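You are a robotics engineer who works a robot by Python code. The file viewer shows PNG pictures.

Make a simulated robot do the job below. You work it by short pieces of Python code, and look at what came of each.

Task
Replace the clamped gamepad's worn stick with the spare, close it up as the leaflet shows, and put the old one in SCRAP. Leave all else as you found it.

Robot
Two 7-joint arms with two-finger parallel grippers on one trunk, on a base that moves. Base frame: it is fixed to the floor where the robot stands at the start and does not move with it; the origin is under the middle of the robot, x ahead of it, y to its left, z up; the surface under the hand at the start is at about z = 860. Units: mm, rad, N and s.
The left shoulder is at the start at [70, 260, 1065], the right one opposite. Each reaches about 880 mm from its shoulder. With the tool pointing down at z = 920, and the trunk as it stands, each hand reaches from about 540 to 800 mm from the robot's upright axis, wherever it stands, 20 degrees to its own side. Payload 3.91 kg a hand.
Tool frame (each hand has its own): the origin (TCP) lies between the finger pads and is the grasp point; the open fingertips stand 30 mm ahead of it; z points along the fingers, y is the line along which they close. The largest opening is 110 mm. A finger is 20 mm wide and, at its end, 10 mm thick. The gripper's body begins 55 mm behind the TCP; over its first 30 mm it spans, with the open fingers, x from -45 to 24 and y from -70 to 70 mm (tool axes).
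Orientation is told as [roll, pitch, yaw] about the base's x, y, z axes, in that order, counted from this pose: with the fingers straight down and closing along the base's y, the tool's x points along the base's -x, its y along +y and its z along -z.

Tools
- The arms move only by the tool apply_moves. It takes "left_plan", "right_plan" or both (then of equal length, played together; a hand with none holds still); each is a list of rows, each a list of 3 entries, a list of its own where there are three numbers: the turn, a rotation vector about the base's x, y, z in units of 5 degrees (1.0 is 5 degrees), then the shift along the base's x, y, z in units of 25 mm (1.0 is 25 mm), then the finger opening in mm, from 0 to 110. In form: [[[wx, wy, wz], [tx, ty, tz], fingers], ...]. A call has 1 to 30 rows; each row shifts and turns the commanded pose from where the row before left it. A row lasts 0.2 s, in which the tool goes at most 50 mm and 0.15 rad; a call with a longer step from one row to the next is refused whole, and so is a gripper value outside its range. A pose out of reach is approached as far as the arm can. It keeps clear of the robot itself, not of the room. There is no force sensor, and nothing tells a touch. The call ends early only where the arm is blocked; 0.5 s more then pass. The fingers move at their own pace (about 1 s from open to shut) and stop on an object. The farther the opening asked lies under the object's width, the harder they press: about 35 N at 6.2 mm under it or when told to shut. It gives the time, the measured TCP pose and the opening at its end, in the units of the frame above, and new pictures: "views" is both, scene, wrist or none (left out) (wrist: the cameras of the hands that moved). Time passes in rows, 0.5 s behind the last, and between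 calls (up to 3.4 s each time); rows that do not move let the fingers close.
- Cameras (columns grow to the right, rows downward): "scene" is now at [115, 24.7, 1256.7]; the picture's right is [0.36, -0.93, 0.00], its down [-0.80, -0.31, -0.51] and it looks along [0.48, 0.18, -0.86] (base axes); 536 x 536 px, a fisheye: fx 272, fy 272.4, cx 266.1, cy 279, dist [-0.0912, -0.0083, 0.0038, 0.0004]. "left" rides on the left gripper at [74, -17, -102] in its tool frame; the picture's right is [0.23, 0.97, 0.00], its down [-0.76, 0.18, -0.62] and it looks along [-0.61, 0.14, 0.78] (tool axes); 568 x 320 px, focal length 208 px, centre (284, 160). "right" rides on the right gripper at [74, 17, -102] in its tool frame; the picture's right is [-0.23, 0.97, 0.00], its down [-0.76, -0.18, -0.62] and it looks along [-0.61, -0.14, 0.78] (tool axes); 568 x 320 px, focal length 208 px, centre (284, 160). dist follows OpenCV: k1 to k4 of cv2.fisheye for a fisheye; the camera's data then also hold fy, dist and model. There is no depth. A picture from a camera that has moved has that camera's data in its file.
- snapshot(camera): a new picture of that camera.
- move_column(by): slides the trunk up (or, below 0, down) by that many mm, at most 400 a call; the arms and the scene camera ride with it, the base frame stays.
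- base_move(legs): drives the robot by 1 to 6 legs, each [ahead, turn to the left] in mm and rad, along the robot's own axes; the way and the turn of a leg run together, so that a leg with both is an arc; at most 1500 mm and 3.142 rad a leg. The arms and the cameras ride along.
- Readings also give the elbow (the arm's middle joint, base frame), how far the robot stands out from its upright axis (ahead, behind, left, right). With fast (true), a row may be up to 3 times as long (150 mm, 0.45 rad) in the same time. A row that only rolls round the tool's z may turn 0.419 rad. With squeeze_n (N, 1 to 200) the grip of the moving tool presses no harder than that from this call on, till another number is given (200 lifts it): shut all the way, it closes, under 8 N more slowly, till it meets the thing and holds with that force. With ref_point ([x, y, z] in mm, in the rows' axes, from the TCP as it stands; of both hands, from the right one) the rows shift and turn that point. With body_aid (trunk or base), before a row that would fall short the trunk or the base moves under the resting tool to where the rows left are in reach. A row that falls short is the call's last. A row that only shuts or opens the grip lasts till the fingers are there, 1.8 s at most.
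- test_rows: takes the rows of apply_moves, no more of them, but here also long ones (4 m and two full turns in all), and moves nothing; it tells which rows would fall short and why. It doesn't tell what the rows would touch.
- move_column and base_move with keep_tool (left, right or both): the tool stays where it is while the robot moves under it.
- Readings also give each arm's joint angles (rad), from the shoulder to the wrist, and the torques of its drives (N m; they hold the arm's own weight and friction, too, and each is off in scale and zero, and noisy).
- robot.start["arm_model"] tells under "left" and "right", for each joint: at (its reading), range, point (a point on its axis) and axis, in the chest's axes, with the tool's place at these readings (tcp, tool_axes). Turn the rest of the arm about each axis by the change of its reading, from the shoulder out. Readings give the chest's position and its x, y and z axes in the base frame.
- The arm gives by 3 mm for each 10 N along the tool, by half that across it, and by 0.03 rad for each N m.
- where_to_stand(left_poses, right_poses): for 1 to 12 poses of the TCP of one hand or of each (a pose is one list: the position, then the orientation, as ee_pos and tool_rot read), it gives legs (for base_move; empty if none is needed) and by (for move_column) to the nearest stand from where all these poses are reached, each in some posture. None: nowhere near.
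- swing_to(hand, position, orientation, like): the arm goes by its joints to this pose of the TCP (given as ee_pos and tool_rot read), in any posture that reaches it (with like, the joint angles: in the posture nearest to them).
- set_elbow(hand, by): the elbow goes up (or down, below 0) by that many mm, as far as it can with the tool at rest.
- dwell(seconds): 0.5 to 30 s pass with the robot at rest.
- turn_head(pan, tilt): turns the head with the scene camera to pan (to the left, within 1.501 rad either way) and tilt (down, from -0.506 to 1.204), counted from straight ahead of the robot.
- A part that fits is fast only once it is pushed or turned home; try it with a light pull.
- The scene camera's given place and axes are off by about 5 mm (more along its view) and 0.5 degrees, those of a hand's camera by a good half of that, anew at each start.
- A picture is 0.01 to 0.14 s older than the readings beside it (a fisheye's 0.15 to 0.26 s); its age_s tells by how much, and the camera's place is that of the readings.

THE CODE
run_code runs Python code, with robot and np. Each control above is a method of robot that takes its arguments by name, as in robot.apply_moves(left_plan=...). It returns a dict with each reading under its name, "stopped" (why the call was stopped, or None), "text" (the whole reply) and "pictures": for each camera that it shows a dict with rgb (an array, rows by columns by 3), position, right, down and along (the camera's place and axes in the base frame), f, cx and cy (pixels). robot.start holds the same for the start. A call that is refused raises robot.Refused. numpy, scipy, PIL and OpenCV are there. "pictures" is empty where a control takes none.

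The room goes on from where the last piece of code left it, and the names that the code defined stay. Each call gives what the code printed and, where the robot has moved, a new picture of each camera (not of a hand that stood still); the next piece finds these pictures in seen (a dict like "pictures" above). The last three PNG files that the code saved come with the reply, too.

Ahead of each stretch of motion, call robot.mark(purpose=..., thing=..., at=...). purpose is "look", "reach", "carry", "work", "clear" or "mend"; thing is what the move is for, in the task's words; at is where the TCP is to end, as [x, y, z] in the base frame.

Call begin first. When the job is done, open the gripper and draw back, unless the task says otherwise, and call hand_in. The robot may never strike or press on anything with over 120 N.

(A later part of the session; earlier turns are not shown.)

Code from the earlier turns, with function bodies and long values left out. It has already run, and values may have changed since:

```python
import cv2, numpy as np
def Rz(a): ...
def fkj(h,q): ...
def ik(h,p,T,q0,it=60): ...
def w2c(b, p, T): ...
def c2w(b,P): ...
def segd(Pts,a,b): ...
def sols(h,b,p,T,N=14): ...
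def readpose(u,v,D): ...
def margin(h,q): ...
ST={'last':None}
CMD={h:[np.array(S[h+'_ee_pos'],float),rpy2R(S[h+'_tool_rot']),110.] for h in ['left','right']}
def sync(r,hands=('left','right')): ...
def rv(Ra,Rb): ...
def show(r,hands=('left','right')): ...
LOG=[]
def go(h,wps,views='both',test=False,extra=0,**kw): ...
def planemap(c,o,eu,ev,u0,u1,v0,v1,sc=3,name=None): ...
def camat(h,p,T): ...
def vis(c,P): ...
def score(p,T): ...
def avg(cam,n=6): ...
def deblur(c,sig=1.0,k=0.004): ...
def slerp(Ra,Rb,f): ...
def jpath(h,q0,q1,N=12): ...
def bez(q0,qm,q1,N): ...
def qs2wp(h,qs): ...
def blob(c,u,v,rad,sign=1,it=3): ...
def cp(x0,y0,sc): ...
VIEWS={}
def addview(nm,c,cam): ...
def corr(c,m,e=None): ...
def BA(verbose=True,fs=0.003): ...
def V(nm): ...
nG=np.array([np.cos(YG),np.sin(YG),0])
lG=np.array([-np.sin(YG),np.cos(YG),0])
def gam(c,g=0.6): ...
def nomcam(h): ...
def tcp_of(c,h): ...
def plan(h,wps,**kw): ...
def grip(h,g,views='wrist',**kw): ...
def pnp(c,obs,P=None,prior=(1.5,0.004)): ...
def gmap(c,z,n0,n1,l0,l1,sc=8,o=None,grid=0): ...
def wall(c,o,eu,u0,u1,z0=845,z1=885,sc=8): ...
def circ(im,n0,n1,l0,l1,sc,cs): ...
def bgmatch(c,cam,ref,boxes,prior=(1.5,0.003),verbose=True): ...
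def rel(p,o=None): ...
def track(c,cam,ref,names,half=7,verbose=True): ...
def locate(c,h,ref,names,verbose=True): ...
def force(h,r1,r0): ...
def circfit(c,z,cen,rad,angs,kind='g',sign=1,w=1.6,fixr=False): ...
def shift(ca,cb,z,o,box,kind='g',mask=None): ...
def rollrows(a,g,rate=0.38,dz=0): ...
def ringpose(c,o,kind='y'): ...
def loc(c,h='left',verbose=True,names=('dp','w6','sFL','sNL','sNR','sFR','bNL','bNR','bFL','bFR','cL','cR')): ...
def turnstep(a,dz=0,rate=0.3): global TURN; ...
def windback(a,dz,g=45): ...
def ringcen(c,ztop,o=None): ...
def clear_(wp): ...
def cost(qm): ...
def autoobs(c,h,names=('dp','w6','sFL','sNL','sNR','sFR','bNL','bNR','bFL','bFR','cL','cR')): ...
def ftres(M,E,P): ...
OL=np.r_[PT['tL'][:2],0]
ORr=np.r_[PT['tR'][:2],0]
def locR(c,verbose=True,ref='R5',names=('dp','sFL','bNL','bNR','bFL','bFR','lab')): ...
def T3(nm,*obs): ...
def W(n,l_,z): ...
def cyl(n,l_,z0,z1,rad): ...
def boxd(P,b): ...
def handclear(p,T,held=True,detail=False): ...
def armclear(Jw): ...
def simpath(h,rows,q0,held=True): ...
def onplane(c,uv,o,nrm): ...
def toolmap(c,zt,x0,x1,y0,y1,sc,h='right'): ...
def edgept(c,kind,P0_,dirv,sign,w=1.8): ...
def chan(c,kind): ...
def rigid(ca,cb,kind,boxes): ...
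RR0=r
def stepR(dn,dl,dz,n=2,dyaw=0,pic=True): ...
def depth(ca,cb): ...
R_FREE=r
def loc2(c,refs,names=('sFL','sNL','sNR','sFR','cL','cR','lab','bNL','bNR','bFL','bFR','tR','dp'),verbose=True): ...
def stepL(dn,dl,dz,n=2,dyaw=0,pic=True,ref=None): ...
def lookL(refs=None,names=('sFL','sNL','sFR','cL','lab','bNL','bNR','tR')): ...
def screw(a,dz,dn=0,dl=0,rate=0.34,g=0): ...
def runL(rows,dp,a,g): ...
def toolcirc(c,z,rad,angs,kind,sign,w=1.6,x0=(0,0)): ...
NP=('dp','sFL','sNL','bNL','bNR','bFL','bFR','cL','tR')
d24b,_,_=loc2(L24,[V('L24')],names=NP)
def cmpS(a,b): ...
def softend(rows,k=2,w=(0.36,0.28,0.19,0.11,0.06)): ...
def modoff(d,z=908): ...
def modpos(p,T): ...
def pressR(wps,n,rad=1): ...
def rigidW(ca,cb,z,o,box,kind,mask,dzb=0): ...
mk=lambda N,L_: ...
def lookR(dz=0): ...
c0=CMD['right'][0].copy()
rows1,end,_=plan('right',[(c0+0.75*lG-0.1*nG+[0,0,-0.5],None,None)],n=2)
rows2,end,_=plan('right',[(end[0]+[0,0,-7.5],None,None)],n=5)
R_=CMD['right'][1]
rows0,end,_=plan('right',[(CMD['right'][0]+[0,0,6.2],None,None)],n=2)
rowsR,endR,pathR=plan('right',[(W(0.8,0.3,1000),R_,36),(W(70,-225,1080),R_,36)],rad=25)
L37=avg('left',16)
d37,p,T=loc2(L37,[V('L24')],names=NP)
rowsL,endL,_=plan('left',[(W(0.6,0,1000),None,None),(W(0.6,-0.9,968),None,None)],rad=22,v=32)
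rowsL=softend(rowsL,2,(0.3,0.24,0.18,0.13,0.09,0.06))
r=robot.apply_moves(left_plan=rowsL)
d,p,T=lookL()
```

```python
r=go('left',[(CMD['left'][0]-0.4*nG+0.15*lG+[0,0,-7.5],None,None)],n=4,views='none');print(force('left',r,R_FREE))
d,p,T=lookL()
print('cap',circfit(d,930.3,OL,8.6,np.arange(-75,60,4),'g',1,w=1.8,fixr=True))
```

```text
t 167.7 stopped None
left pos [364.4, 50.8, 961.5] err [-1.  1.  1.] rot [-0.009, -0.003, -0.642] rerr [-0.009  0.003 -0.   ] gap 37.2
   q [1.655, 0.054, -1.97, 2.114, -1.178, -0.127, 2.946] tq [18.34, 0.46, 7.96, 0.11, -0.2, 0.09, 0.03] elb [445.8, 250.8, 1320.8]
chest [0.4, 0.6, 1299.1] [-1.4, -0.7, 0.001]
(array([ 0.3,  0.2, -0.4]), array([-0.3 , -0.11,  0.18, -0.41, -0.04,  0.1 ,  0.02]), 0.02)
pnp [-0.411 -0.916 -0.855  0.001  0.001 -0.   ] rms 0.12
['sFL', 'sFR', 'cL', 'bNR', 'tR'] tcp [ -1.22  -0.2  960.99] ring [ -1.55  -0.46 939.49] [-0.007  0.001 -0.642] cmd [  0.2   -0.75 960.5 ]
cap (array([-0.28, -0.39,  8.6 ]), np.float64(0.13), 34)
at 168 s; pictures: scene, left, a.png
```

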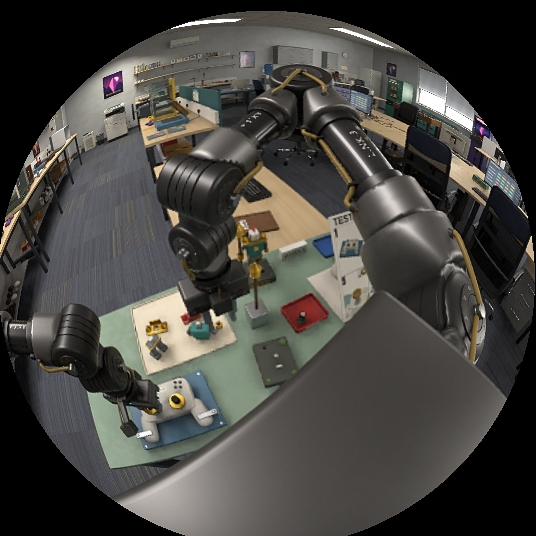

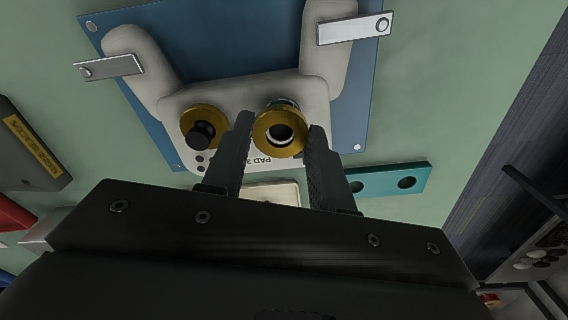

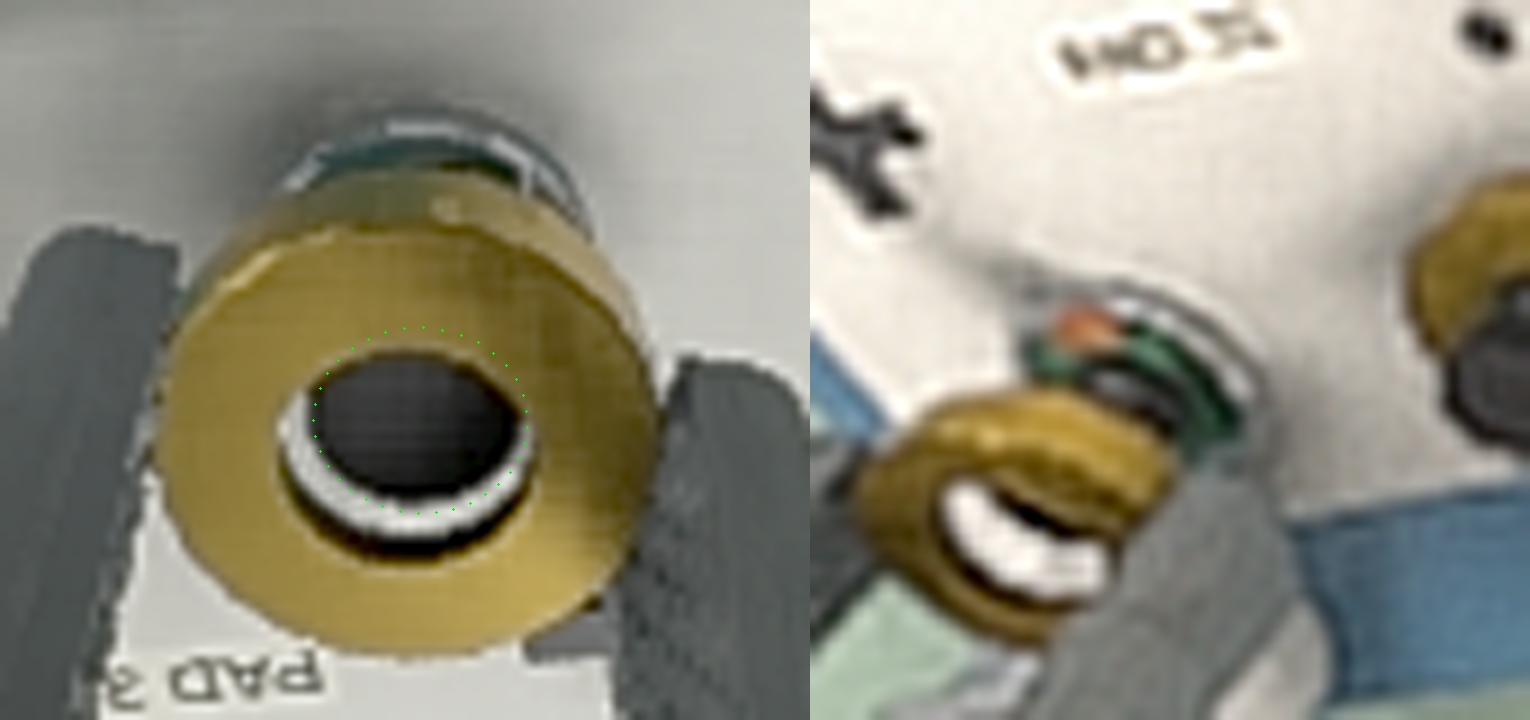

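```python
r=go('left',[(CMD['left'][0]+1.1*nG+0.15*lG+[0,0,-1.5],None,None)],n=3,views='none');print(force('left',r,R_FREE))
d,p,T=lookL()
print('cap',circfit(d,930.3,OL,8.6,np.arange(-75,60,4),'g',1,w=1.8,fixr=True))
```

```text
t 168.5 stopped None
left pos [364.8, 51.9, 958.5] err [-1.7  2.2 -0.5] rot [-0.009, -0.003, -0.642] rerr [-0.009  0.003 -0.   ] gap 37.2
   q [1.648, 0.056, -1.974, 2.107, -1.176, -0.131, 2.939] tq [18.46, 1.13, 7.57, 0.32, -0.12, 0.01, -0.02] elb [447.6, 254.1, 1315.1]
chest [0.4, 0.4, 1299.1] [-1.4, -0.7, 0.001]
(array([ 0.4,  0.2, -1.3]), array([ 0.04,  0.55, -0.03, -0.12,  0.05,  0.04, -0.03]), -0.03)
pnp [-0.374  0.751 -0.289  0.001  0.     0.001] rms 0.12
['sFL', 'sFR', 'cL', 'bNR', 'tR'] tcp [ -0.48   0.36 958.42] ring [ -0.81   0.12 936.92] [-0.006  0.001 -0.641] cmd [  1.3  -0.6 959. ]
cap (array([-0.14, -0.45,  8.6 ]), np.float64(0.11), 34)
at 169 s; pictures: scene, a.png
```

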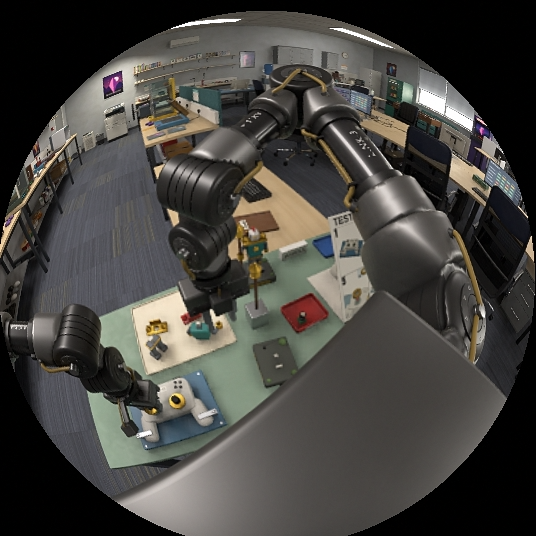

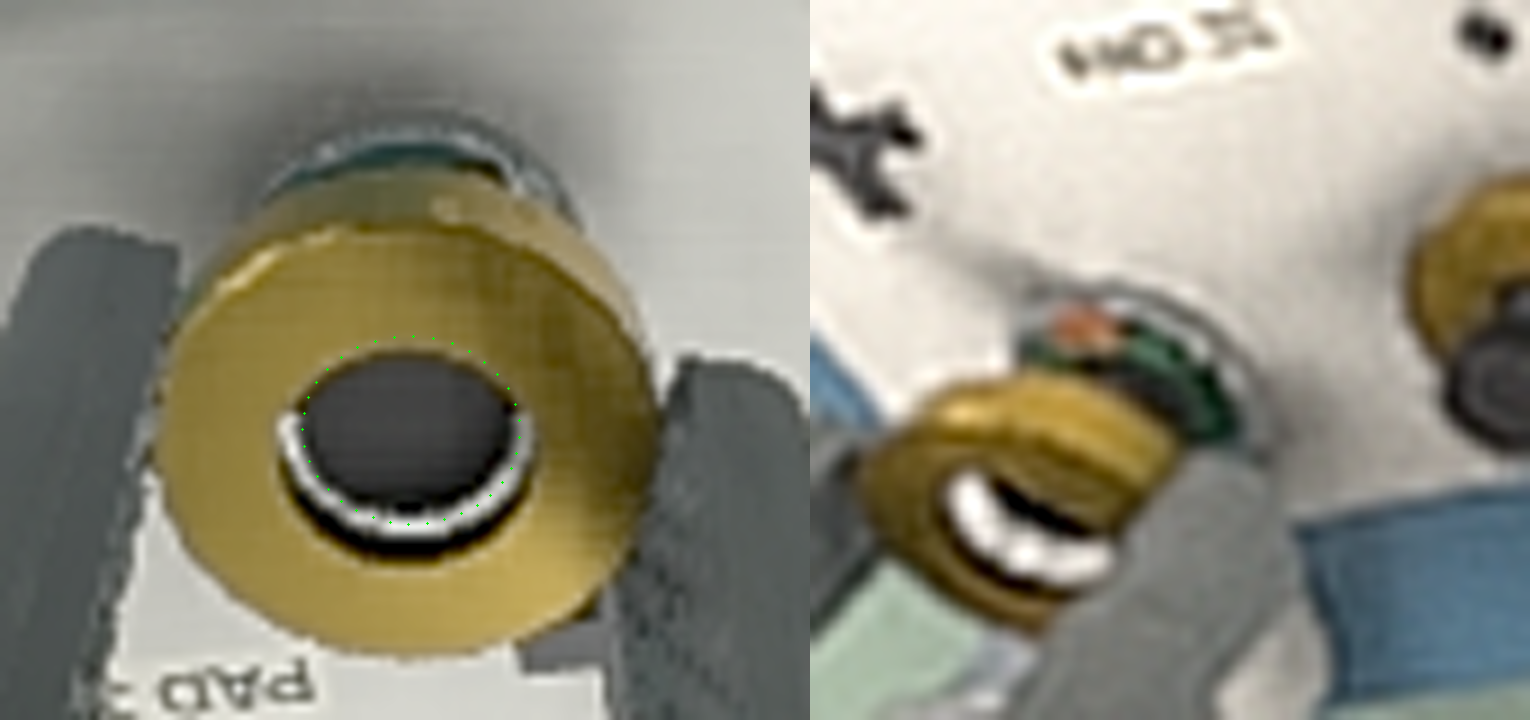

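```python
c0=CMD['left'][0].copy()
r=go('left',[(c0+0.6*nG+[0,0,-0.3],None,None),(c0+0.65*nG+[0,0,-5.5],None,None)],n=4,rad=0.5,views='none');print(force('left',r,R_FREE))
d,p,T=lookL()
print('cap',circfit(d,930.3,OL,8.6,np.arange(-75,60,4),'g',1,w=1.8,fixr=True))
```

```text
t 169.8 stopped None
left pos [365.4, 50.9, 953.2] err [-1.7  1.4 -0.3] rot [-0.009, -0.003, -0.642] rerr [-0.009  0.003 -0.   ] gap 37.2
   q [1.637, 0.054, -1.979, 2.096, -1.175, -0.141, 2.929] tq [17.98, 0.97, 7.48, 0.54, -0.24, 0.03, 0.11] elb [448.0, 252.0, 1312.3]
chest [0.3, 0.5, 1299.1] [-1.4, -0.7, 0.001]
(array([ 0.1,  0.5, -1.7]), array([-0.26,  0.33,  0.1 ,  0.01,  0.  , -0.  ,  0.1 ]), 0.1)
pnp [0.595 0.382 0.416 0.001 0.    0.   ] rms 0.18
['sFL', 'sFR', 'cL', 'bNR', 'tR'] tcp [  0.29   0.04 953.3 ] ring [ -0.02  -0.2  931.8 ] [-0.006  0.    -0.641] cmd [  1.95  -0.6  953.5 ]
cap (array([1.42, 0.4 , 8.6 ]), np.float64(0.07), 14)
at 170 s; pictures: scene, left, a.png
```

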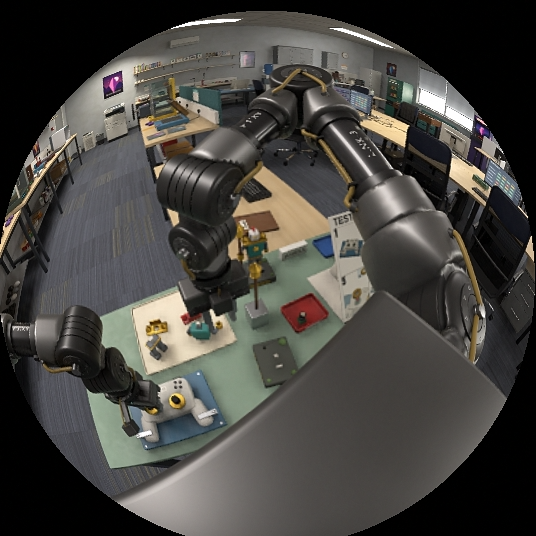

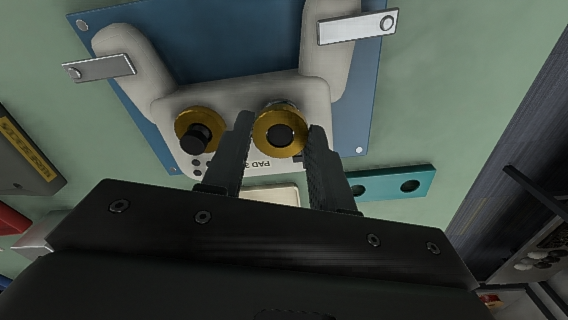

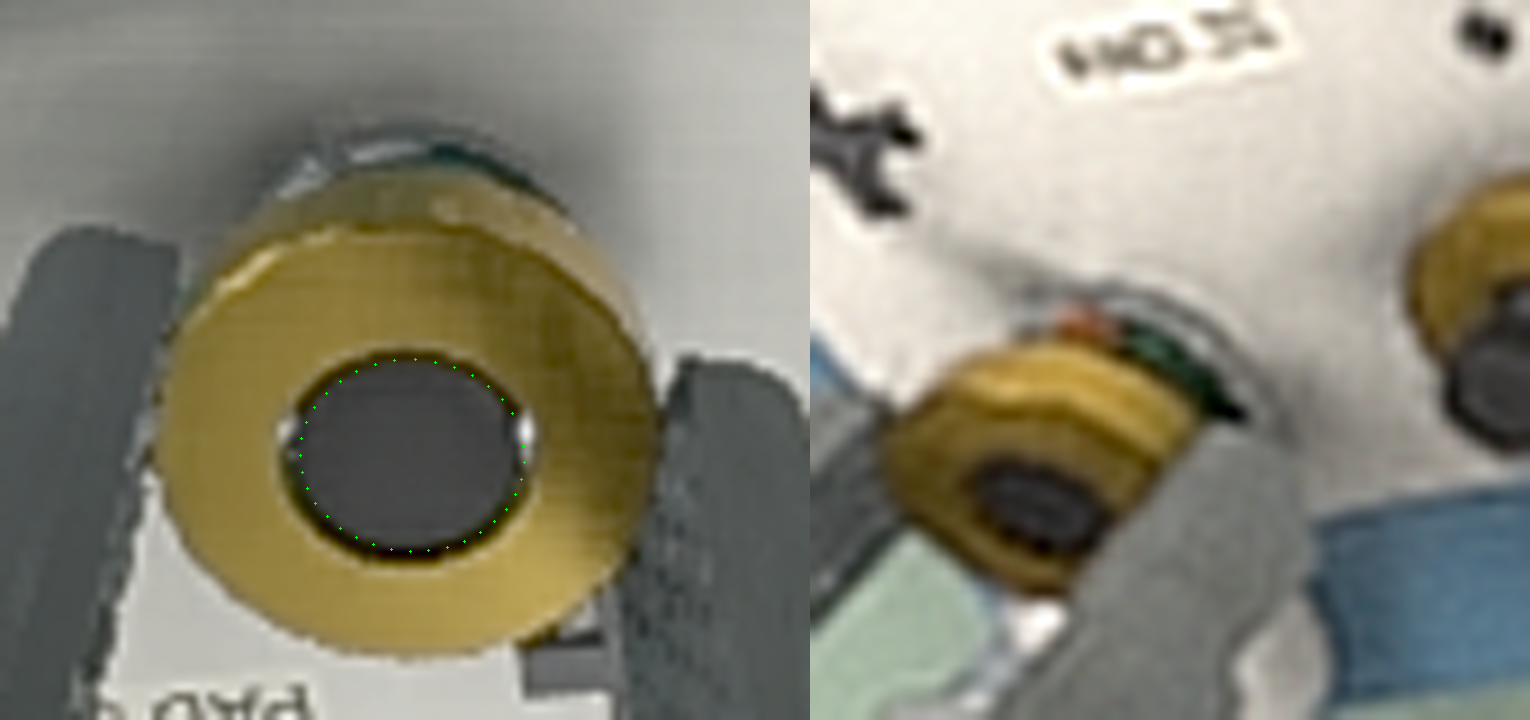

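```python
robot.mark(purpose='carry',thing='brass ring: down onto its thread',at=[float(x) for x in W(0,0,937.5)])
c0=CMD['left'][0].copy()
r=go('left',[(c0-0.45*nG+0.15*lG+[0,0,-17.5],None,None)],n=7,views='none');print(force('left',r,R_FREE))
d,p,T=lookL()
print('cap',circfit(d,930.3,OL,8.6,np.arange(-110,85,4),'g',1,w=1.8,fixr=True))
```

```text
t 171.4 stopped None
left pos [365.5, 51.2, 938.6] err [-1.2  1.4  2.6] rot [-0.007, -0.003, -0.641] rerr [-0.007  0.002  0.001] gap 37.2
   q [1.602, 0.049, -2.0, 2.068, -1.169, -0.171, 2.908] tq [16.63, -0.83, 7.47, 1.02, 0.35, 0.51, -0.03] elb [448.7, 248.5, 1297.7]
chest [0.6, 1.0, 1299.2] [-1.4, -0.7, 0.001]
(array([-2.3, -1.5, -3.6]), array([-0.  , -0.48,  0.05, -0.3 , -0.04,  0.07, -0.04]), -0.04)
pnp [ 0.429  0.306 -0.239 -0.    -0.001  0.001] rms 0.18
['sFL', 'cL', 'bNR', 'tR'] tcp [  0.55   0.39 937.67] ring [  0.24   0.14 916.17] [-0.006 -0.    -0.641] cmd [  1.5   -0.45 936.  ]
cap (array([-0.12, -0.46,  8.6 ]), np.float64(0.14), 49)
at 171 s; pictures: scene, left, a.png
```

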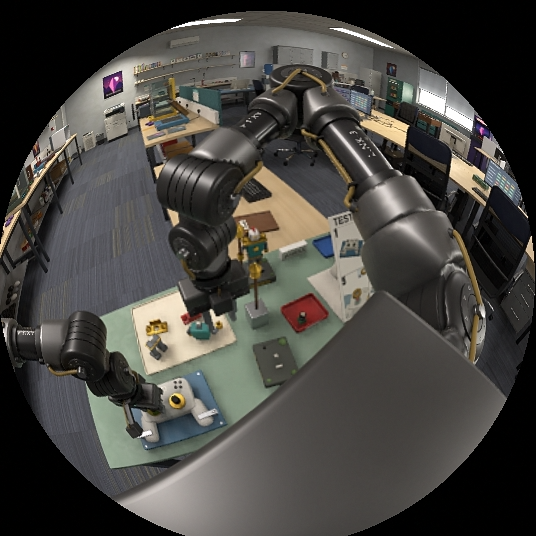

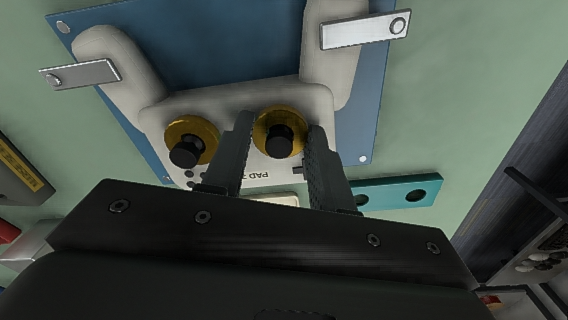

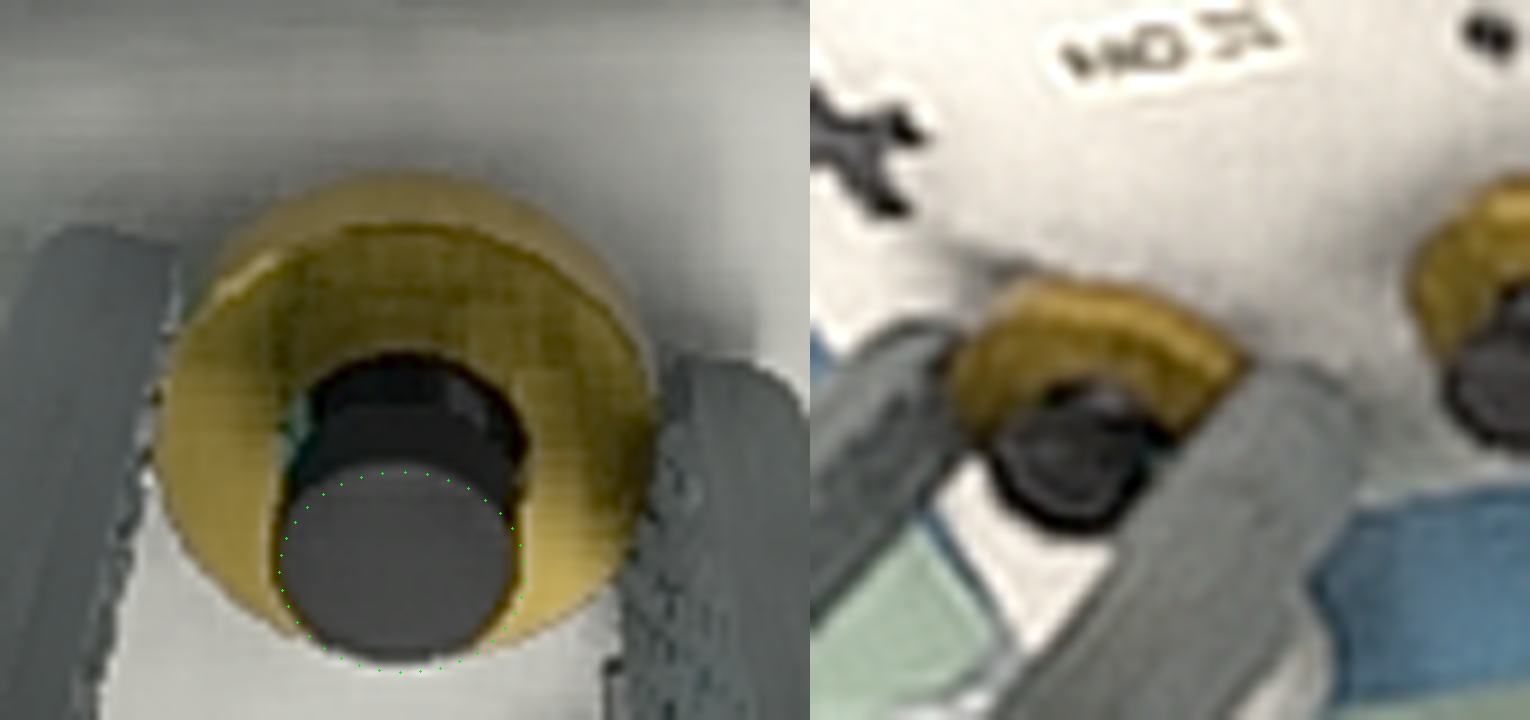

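```python
robot.mark(purpose='work',thing='brass ring: screw it down',at=[float(x) for x in W(0,0,936.3)])
rows,dp=screw(-5.65,-0.7,0.0,0.0)
print(len(rows),robot.test_rows(left_plan=rows)['text'])
r=runL(rows,dp,-5.65,0);SCREWED=5.65
N21=('sNL','sFR','cL','bNL','bNR','bFL','bFR','dp')
d,p,T=lookL(refs=[V('L21')],names=N21)
print(ringpose(d,OL)); print(ringpose(d,ORr))
print('cap',circfit(d,930.5,OL,8.5,np.arange(-65,126,4),'g',1,w=1.8,fixr=False))
```

```text
18 every row is in reach
t 175.4 stopped None
left pos [365.0, 50.5, 936.1] err [-1.7  0.7  0.8] rot [-0.007, -0.002, -0.006] rerr [-0.007 -0.002  0.003] gap 37.2
   q [1.759, -0.054, -2.231, 2.082, -0.887, -0.14, -2.697] tq [16.78, 0.31, 6.57, 1.17, 0.23, 0.48, 0.0] elb [445.3, 217.9, 1350.6]
chest [1.3, 0.0, 1301.0] [-1.4, -0.7, 0.001]
F (array([-2. , -0.4, -5.8]), array([ 0.59,  0.45, -0.33, -0.15,  0.12,  0.07, -0.01]), -0.01)
pnp [ 0.23   0.572 -0.142  0.001 -0.     0.002] rms 0.05
['sNL', 'sFR', 'cL', 'bNL', 'bNR', 'bFL', 'bFR', 'dp'] tcp [  0.3    0.64 936.31] ring [  0.19   0.32 914.81] [-0.004 -0.    -0.005] cmd [  1.5   -0.45 935.3 ]
('foot dz', np.float64(1.92), 'hole dz', np.float64(2.22), array([0.86, 0.18]), array([1.18, 0.37]))
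('foot dz', np.float64(0.49), 'hole dz', np.float64(0.52), array([0.34, 0.23]), array([0.31, 0.  ]))
cap (array([-0.18, -0.36,  8.52]), np.float64(0.12), 48)
at 175 s; pictures: scene, left, a.png
```

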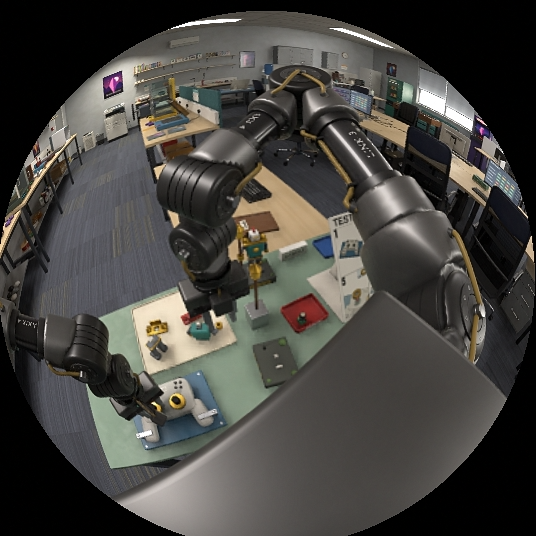

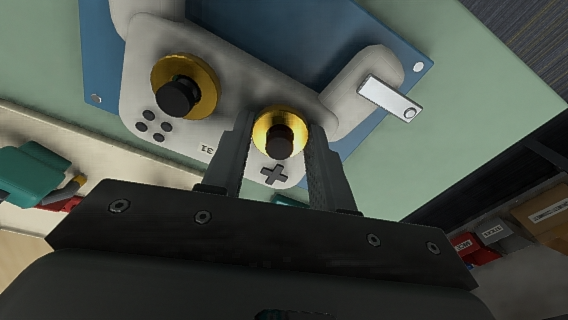

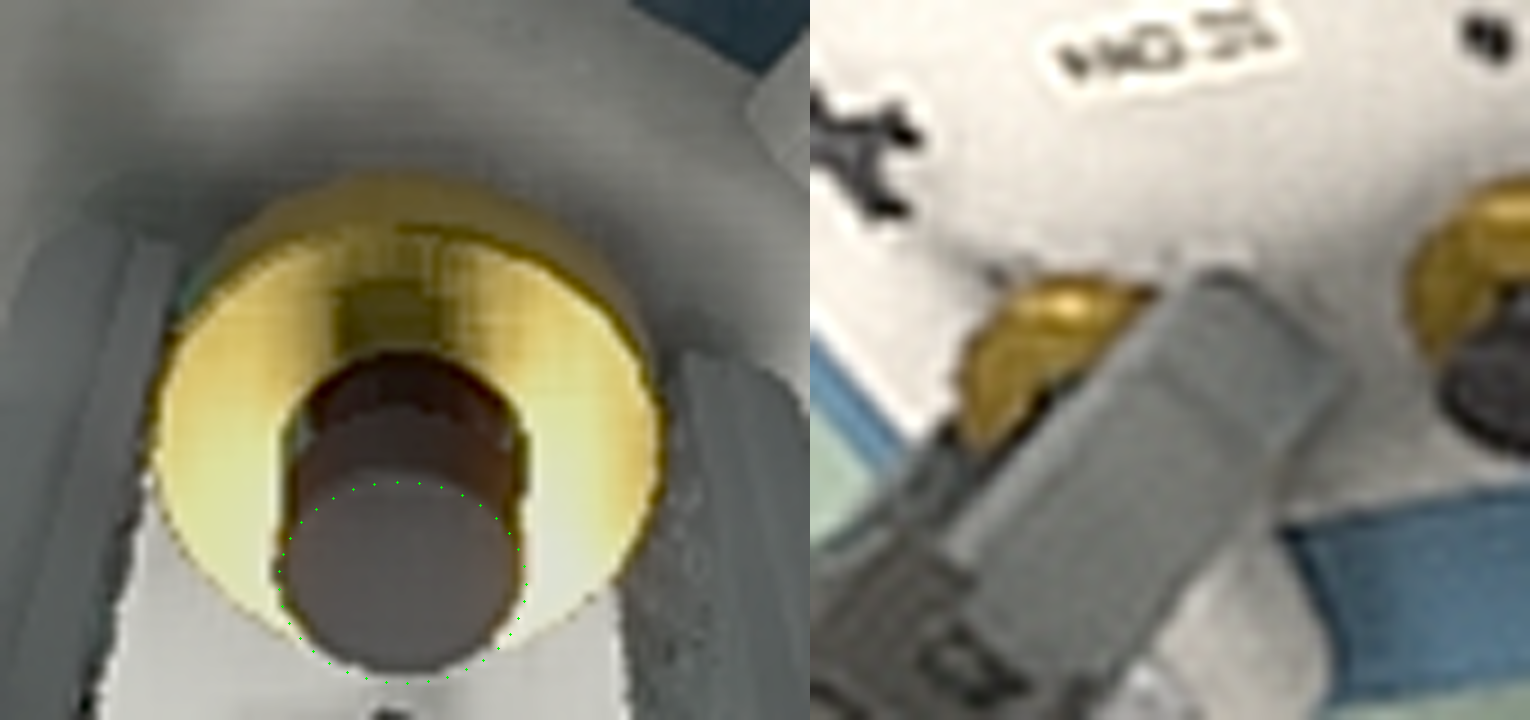

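```python
def backrows(a,dz,dn=0,dl=0,g=45):
    lat=dn*nG+dl*lG
    return [[[0,0,0],[float(lat[0]/25),float(lat[1]/25),dz/25],g],[[0,0,0],[0,0,0],g]]+rollrows(a,g,0.40),lat+[0,0,dz]
rows,dp=backrows(5.65,2.2,-0.3,0)
r=runL(rows,dp,5.65,45)
d,p,T=lookL()
print(ringpose(d,OL))
```

```text
t 179.5 stopped None
left pos [365.2, 51.0, 937.5] err [-1.2  1.2  0. ] rot [-0.008, 0.002, -0.634] rerr [-0.005  0.006  0.008] gap 45.2
   q [1.573, 0.058, -1.965, 2.065, -1.211, -0.18, 2.908] tq [18.29, -0.48, 8.49, 0.31, -0.19, 0.14, 0.0] elb [449.1, 252.1, 1288.7]
chest [-0.3, 0.0, 1299.3] [-1.4, -0.7, 0.001]
F (array([-0.2, -0.1,  1. ]), array([-0.58, -0.9 ,  0.32, -0.41, -0.13,  0.07, -0.01]), -0.01)
pnp [ 0.165  0.86  -0.883 -0.     0.     0.   ] rms 0.1
['sFL', 'cL', 'lab'] tcp [ -0.54   0.22 937.  ] ring [ -0.9    0.02 915.5 ] [-0.005  0.003 -0.636] cmd [  1.2   -0.45 937.5 ]
('foot dz', np.float64(1.97), 'hole dz', np.float64(1.88), array([ 0.89, -0.03]), array([ 1.01, -0.25]))
at 179 s; pictures: scene, left, a.png
```

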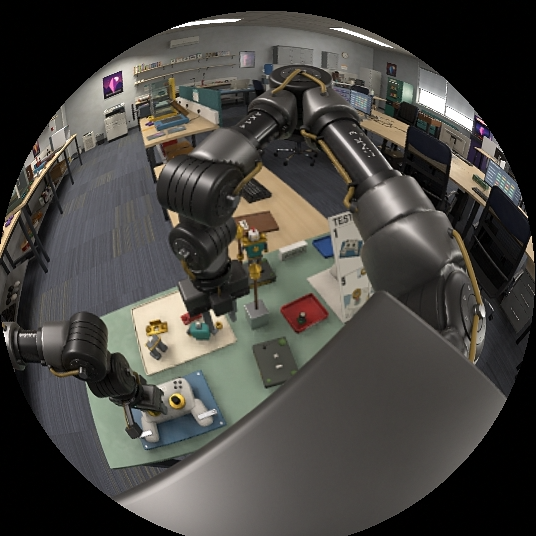

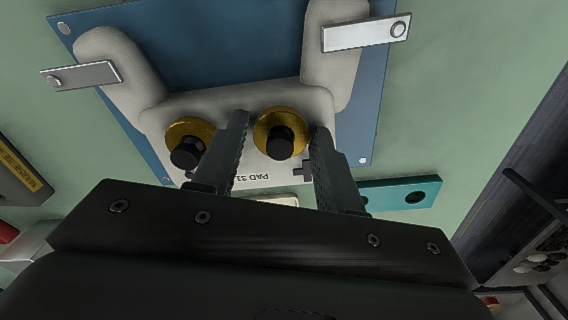

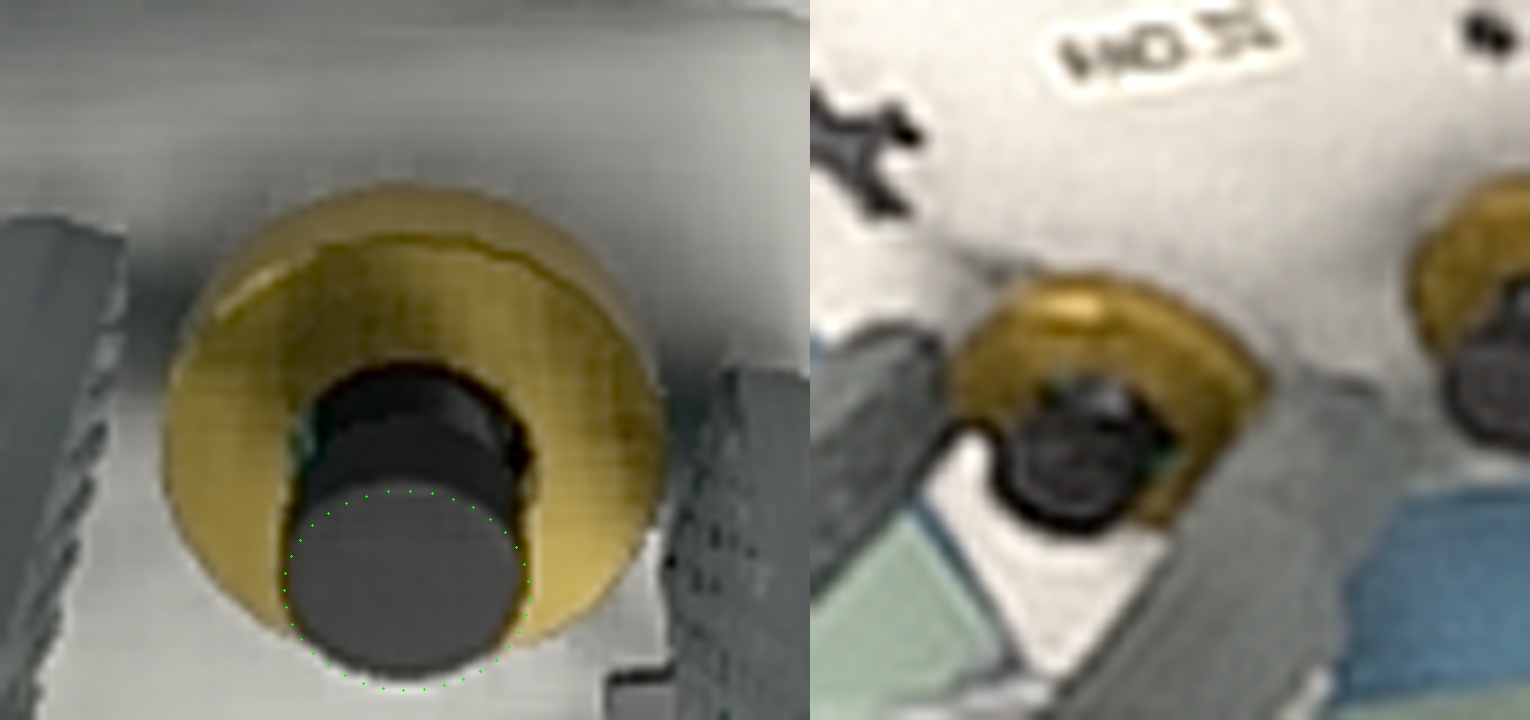

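```python
lat=0.5*nG
rows,dp=screw(-5.65,-1.5,0.0,0.0)
rows=[[[0,0,0],[float(lat[0]/25),float(lat[1]/25),0],45],[[0,0,0],[0,0,0],0]]+rows
r=runL(rows,dp+lat,-5.65,0);SCREWED+=5.65
d,p,T=lookL(refs=[V('L21')],names=N21)
print(ringpose(d,OL)); print(ringpose(d,ORr))
print('cap',circfit(d,930.5,OL,8.5,np.arange(-65,126,4),'g',1,w=1.8,fixr=False))
```

```text
t 184.1 stopped None
left pos [365.2, 51.8, 936.4] err [-1.7  2.1  0.4] rot [-0.005, 0.0, -0.01] rerr [-0.005  0.    -0.001] gap 37.2
   q [1.773, -0.065, -2.253, 2.079, -0.857, -0.133, -2.698] tq [17.88, 1.94, 6.89, 0.11, -0.12, -0.16, 0.07] elb [440.8, 212.3, 1355.3]
chest [0.2, -1.1, 1301.1] [-1.4, -0.7, 0.001]
F (array([ 1.2,  0.4, -4.3]), array([ 0.03,  1.38, -0.16,  0.05,  0.13,  0.01,  0.06]), 0.06)
pnp [-0.362  0.493  0.461  0.001  0.     0.   ] rms 0.03
['sNL', 'sFR', 'cL', 'bNL', 'bNR', 'bFL', 'bFR', 'dp'] tcp [  0.27   0.61 935.78] ring [  0.11   0.3  914.28] [-0.003  0.002 -0.01 ] cmd [  1.7   -0.45 936.  ]
('foot dz', np.float64(0.81), 'hole dz', np.float64(1.14), array([ 0.42, -0.04]), array([0.64, 0.12]))
('foot dz', np.float64(0.38), 'hole dz', np.float64(0.55), array([0.31, 0.27]), array([ 0.31, -0.04]))
cap (array([-0.19, -0.32,  8.52]), np.float64(0.11), 48)
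at 184 s; pictures: scene, left, a.png
```

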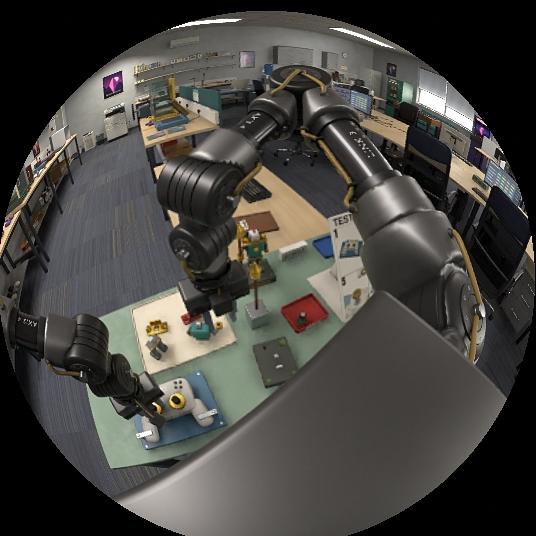

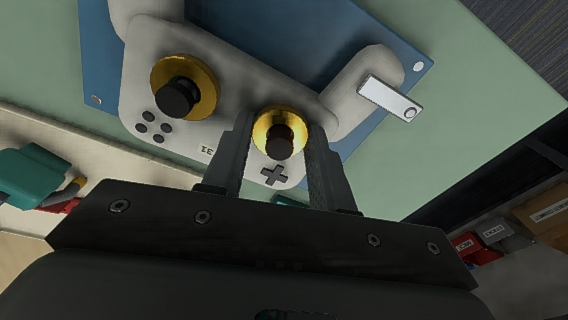

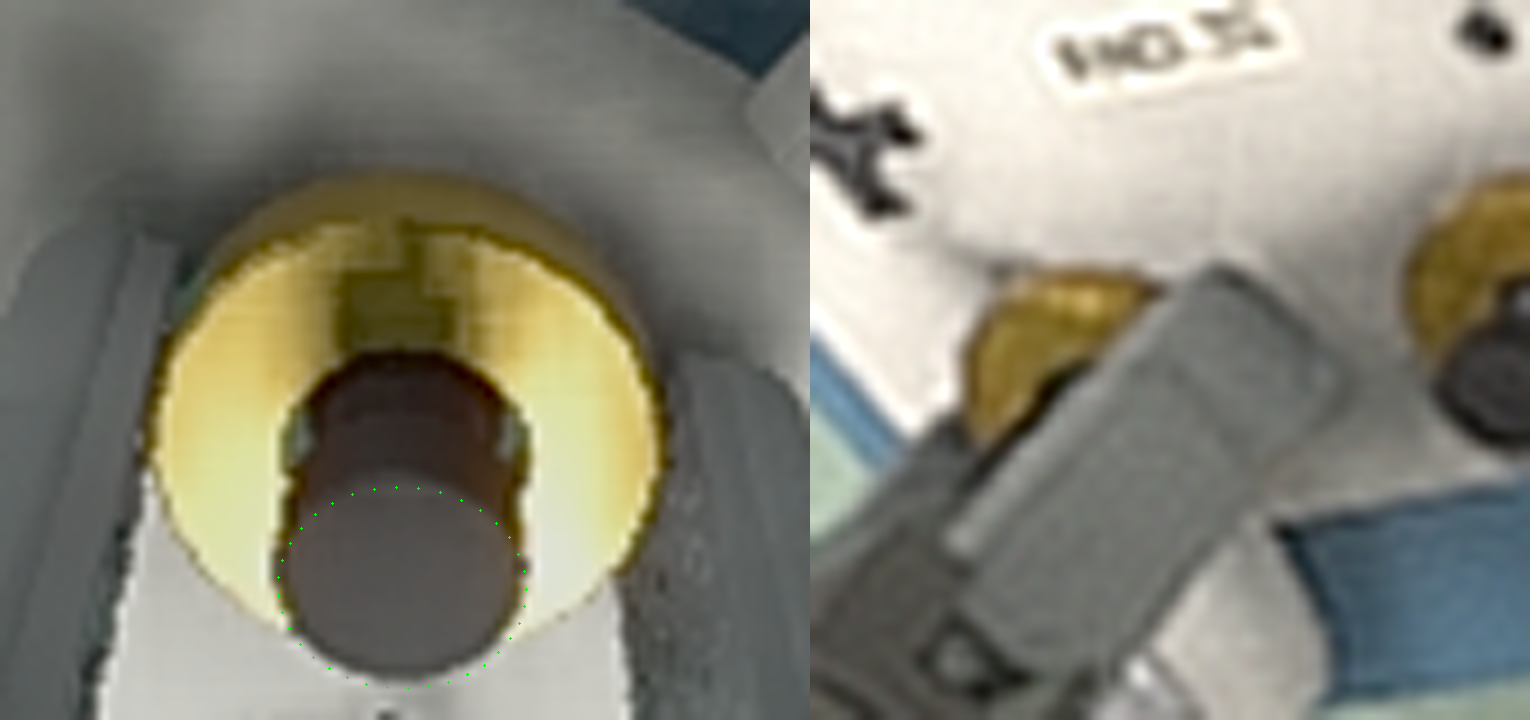

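```python
rows,dp=backrows(5.65,1.4,0,0)
r=runL(rows,dp,5.65,45)
R_OPEN=r
rows,dp=screw(-1.25,-0.4,0.0,0.0,rate=0.25)
rows=[[[0,0,0],[0,0,0],0]]+rows
r=runL(rows,dp,-1.25,0);SCREWED+=1.25
N11=('sFL','sFR','dp','bNL','bNR','bFL','bFR')
d,p,T=lookL(refs=[V('L11'),V('L10'),V('L21')],names=N11)
print(np.degrees(SCREWED),ringpose(d,OL)); print(ringpose(d,ORr))
print('original',ringpose(loc2(VIEWS['L11'][0],[V('L11'),V('L10')],names=N11)[0],OL))
```

```text
t 188.2 stopped None
left pos [366.0, 50.9, 938.4] err [-0.9  1.2  1. ] rot [-0.003, -0.003, -0.637] rerr [-0.004 -0.001  0.005] gap 45.2
   q [1.545, 0.066, -1.946, 2.054, -1.241, -0.195, 2.892] tq [18.72, 0.34, 7.87, 0.94, -0.28, 0.06, 0.0] elb [448.7, 255.9, 1281.9]
chest [1.0, -0.3, 1303.8] [-1.4, -0.7, 0.001]
F (array([-0.3,  0.6,  0.8]), array([-0.11, -0.3 ,  0.01,  0.19, -0.04, -0.06, -0.01]), -0.01)
t 190.5 stopped None
left pos [366.0, 51.0, 938.0] err [-0.9  1.3  1. ] rot [-0.004, -0.003, -1.881] rerr [-0.002  0.005  0.011] gap 38.0
   q [1.599, 0.044, -2.009, 2.059, -1.162, -0.171, 1.662] tq [18.59, 0.19, 7.45, 0.53, -0.18, 0.05, -0.2] elb [450.5, 249.2, 1299.3]
chest [-0.7, -0.8, 1301.3] [-1.4, -0.7, 0.001]
F (array([ 0. ,  0.3, -1.2]), array([ 0.26, -0.38, -0.1 , -0.04, -0.01,  0.01, -0.21]), -0.21)
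pnp [-0.403 -0.116  0.508 -0.     0.001  0.002] rms 0.12
['sFL', 'dp', 'bNL'] tcp [  0.59  -0.48 937.05] ring [  0.33  -0.33 915.55] [-0.003 -0.003 -1.881] cmd [  1.7   -0.45 937.  ]
719.0620328891832 ('foot dz', np.float64(1.22), 'hole dz', np.float64(0.85), array([ 0.05, -0.54]), array([ 0.17, -0.45]))
('foot dz', np.float64(1.05), 'hole dz', np.float64(0.95), array([ 0.44, -0.94]), array([ 0.11, -1.01]))
pnp [-0.82  -0.886 -0.335 -0.     0.    -0.   ] rms 0.01
['sFL', 'dp', 'bNL'] tcp [  1.99   0.41 938.  ] ring [  1.72   0.7  916.51] [-0.003  0.004 -1.84 ] cmd [  1.7   -0.45 937.  ]
original ('foot dz', np.float64(1.15), 'hole dz', np.float64(1.0), array([ 0.01, -0.51]), array([ 0.13, -0.53]))
at 191 s; pictures: scene, left, a.png
```

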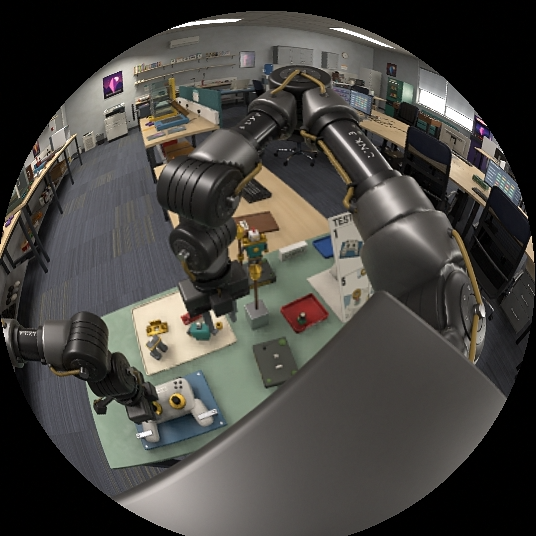

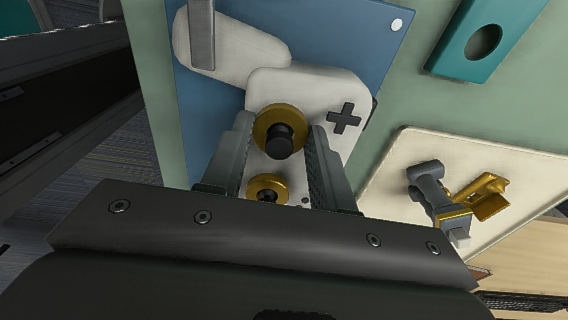

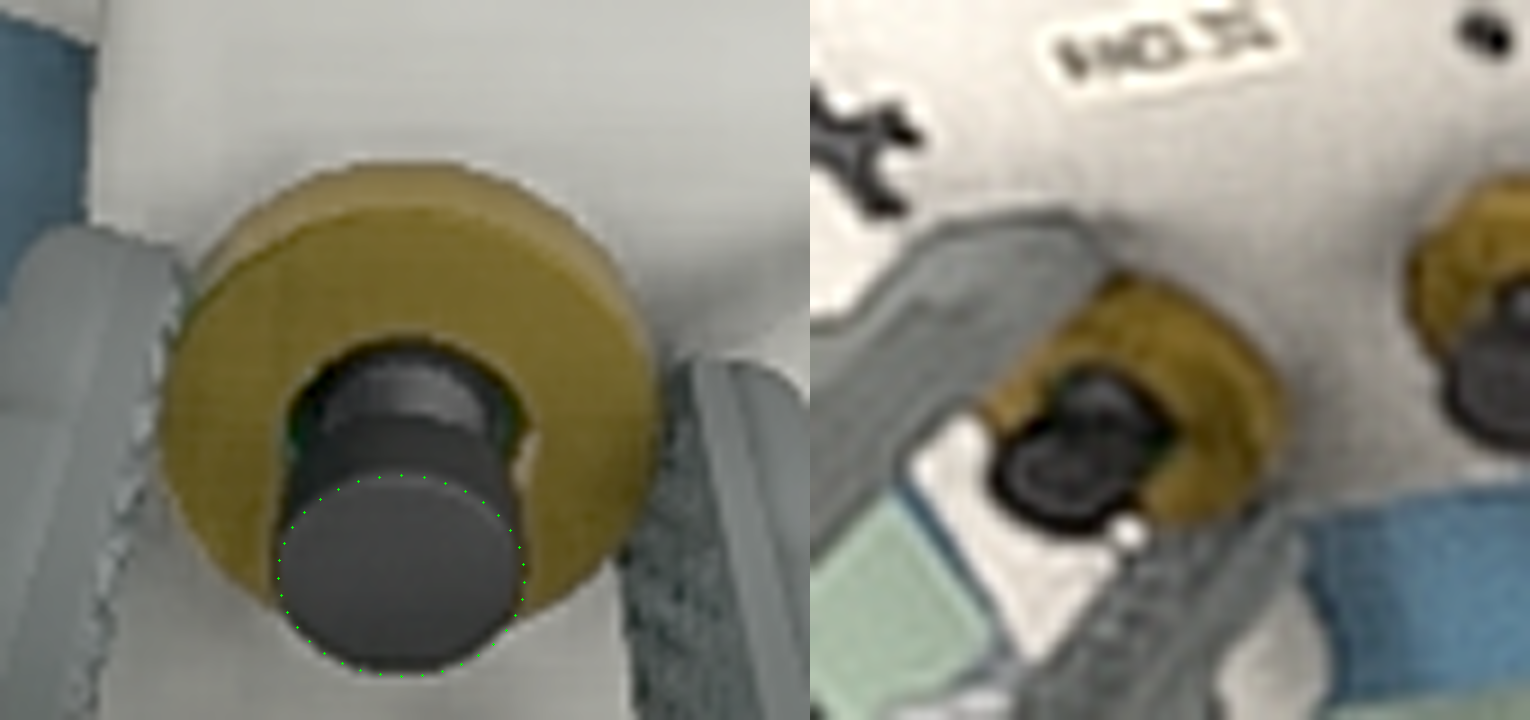

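```python
rows=[[[0,0,float(-0.1/np.radians(5))],[0,0,0],0]]*2
r=runL(rows,np.zeros(3),-0.2,0);SCREWED+=0.2
d,p,T=lookL(refs=[V('L11'),V('L10'),V('L21')],names=N11)
print(np.degrees(SCREWED),ringpose(d,OL)); print(ringpose(d,ORr))
for i in range(20,42): 
    x=LOG[i];print(i,x['time'],x['left_tool_rot'][2],x['left_joint torques'][6],x['left_finger_gap'])
```

```text
t 191.3 stopped None
left pos [366.1, 51.2, 937.9] err [-0.8  1.5  0.9] rot [-0.005, -0.005, -2.084] rerr [-0.002  0.007  0.008] gap 37.9
   q [1.616, 0.035, -2.033, 2.059, -1.136, -0.164, 1.463] tq [18.37, 0.69, 6.89, 1.6, -0.21, 0.36, -0.16] elb [448.7, 247.4, 1305.6]
chest [-0.5, -0.8, 1301.2] [-1.4, -0.7, 0.001]
F (array([-1.9,  1. , -0.8]), array([ 0.55,  0.15, -0.3 ,  0.34,  0.07, -0.07, -0.17]), -0.17)
pnp [ 0.331 -0.256  0.18  -0.    -0.     0.   ] rms 0.01
['dp'] tcp [  0.41  -0.2  937.32] ring [  0.18   0.06 915.83] [-0.004 -0.    -2.087] cmd [  1.7   -0.45 937.  ]
730.5211887917997 ('foot dz', np.float64(1.16), 'hole dz', np.float64(0.98), array([-0.1 , -0.51]), array([ 0.01, -0.54]))
('foot dz', np.float64(1.1), 'hole dz', np.float64(1.05), array([ 0.02, -1.02]), array([-0.21, -1.11]))
20 39.4 -0.69 0.04 37.7
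21 39.9 -0.69 0.01 37.6
22 40.7 -0.689 0.01 44.8
23 42.5 -1.838 0.01 44.8
24 43.5 -1.838 0.0 37.6
25 44.6 -1.641 0.1 37.6
26 45.5 -1.34 0.07 37.6
27 46.5 -1.042 0.12 37.6
28 47.4 -0.696 0.06 37.6
29 48.2 -0.692 0.0 44.9
30 51.8 0.091 0.05 44.9
31 52.4 0.091 -0.02 44.9
32 53.3 0.091 0.14 37.6
33 55.1 1.688 0.07 37.7
34 57.1 3.068 0.0 37.0
35 58.8 -1.839 0.04 37.0
36 60.2 -0.637 -0.02 37.0
37 64.1 0.038 0.11 45.2
38 65.1 0.038 0.04 37.8
39 66.9 1.594 0.06 37.8
40 68.5 3.042 0.05 37.8
41 70.0 -1.841 0.16 37.8
at 191 s; pictures: scene, left, a.png
```

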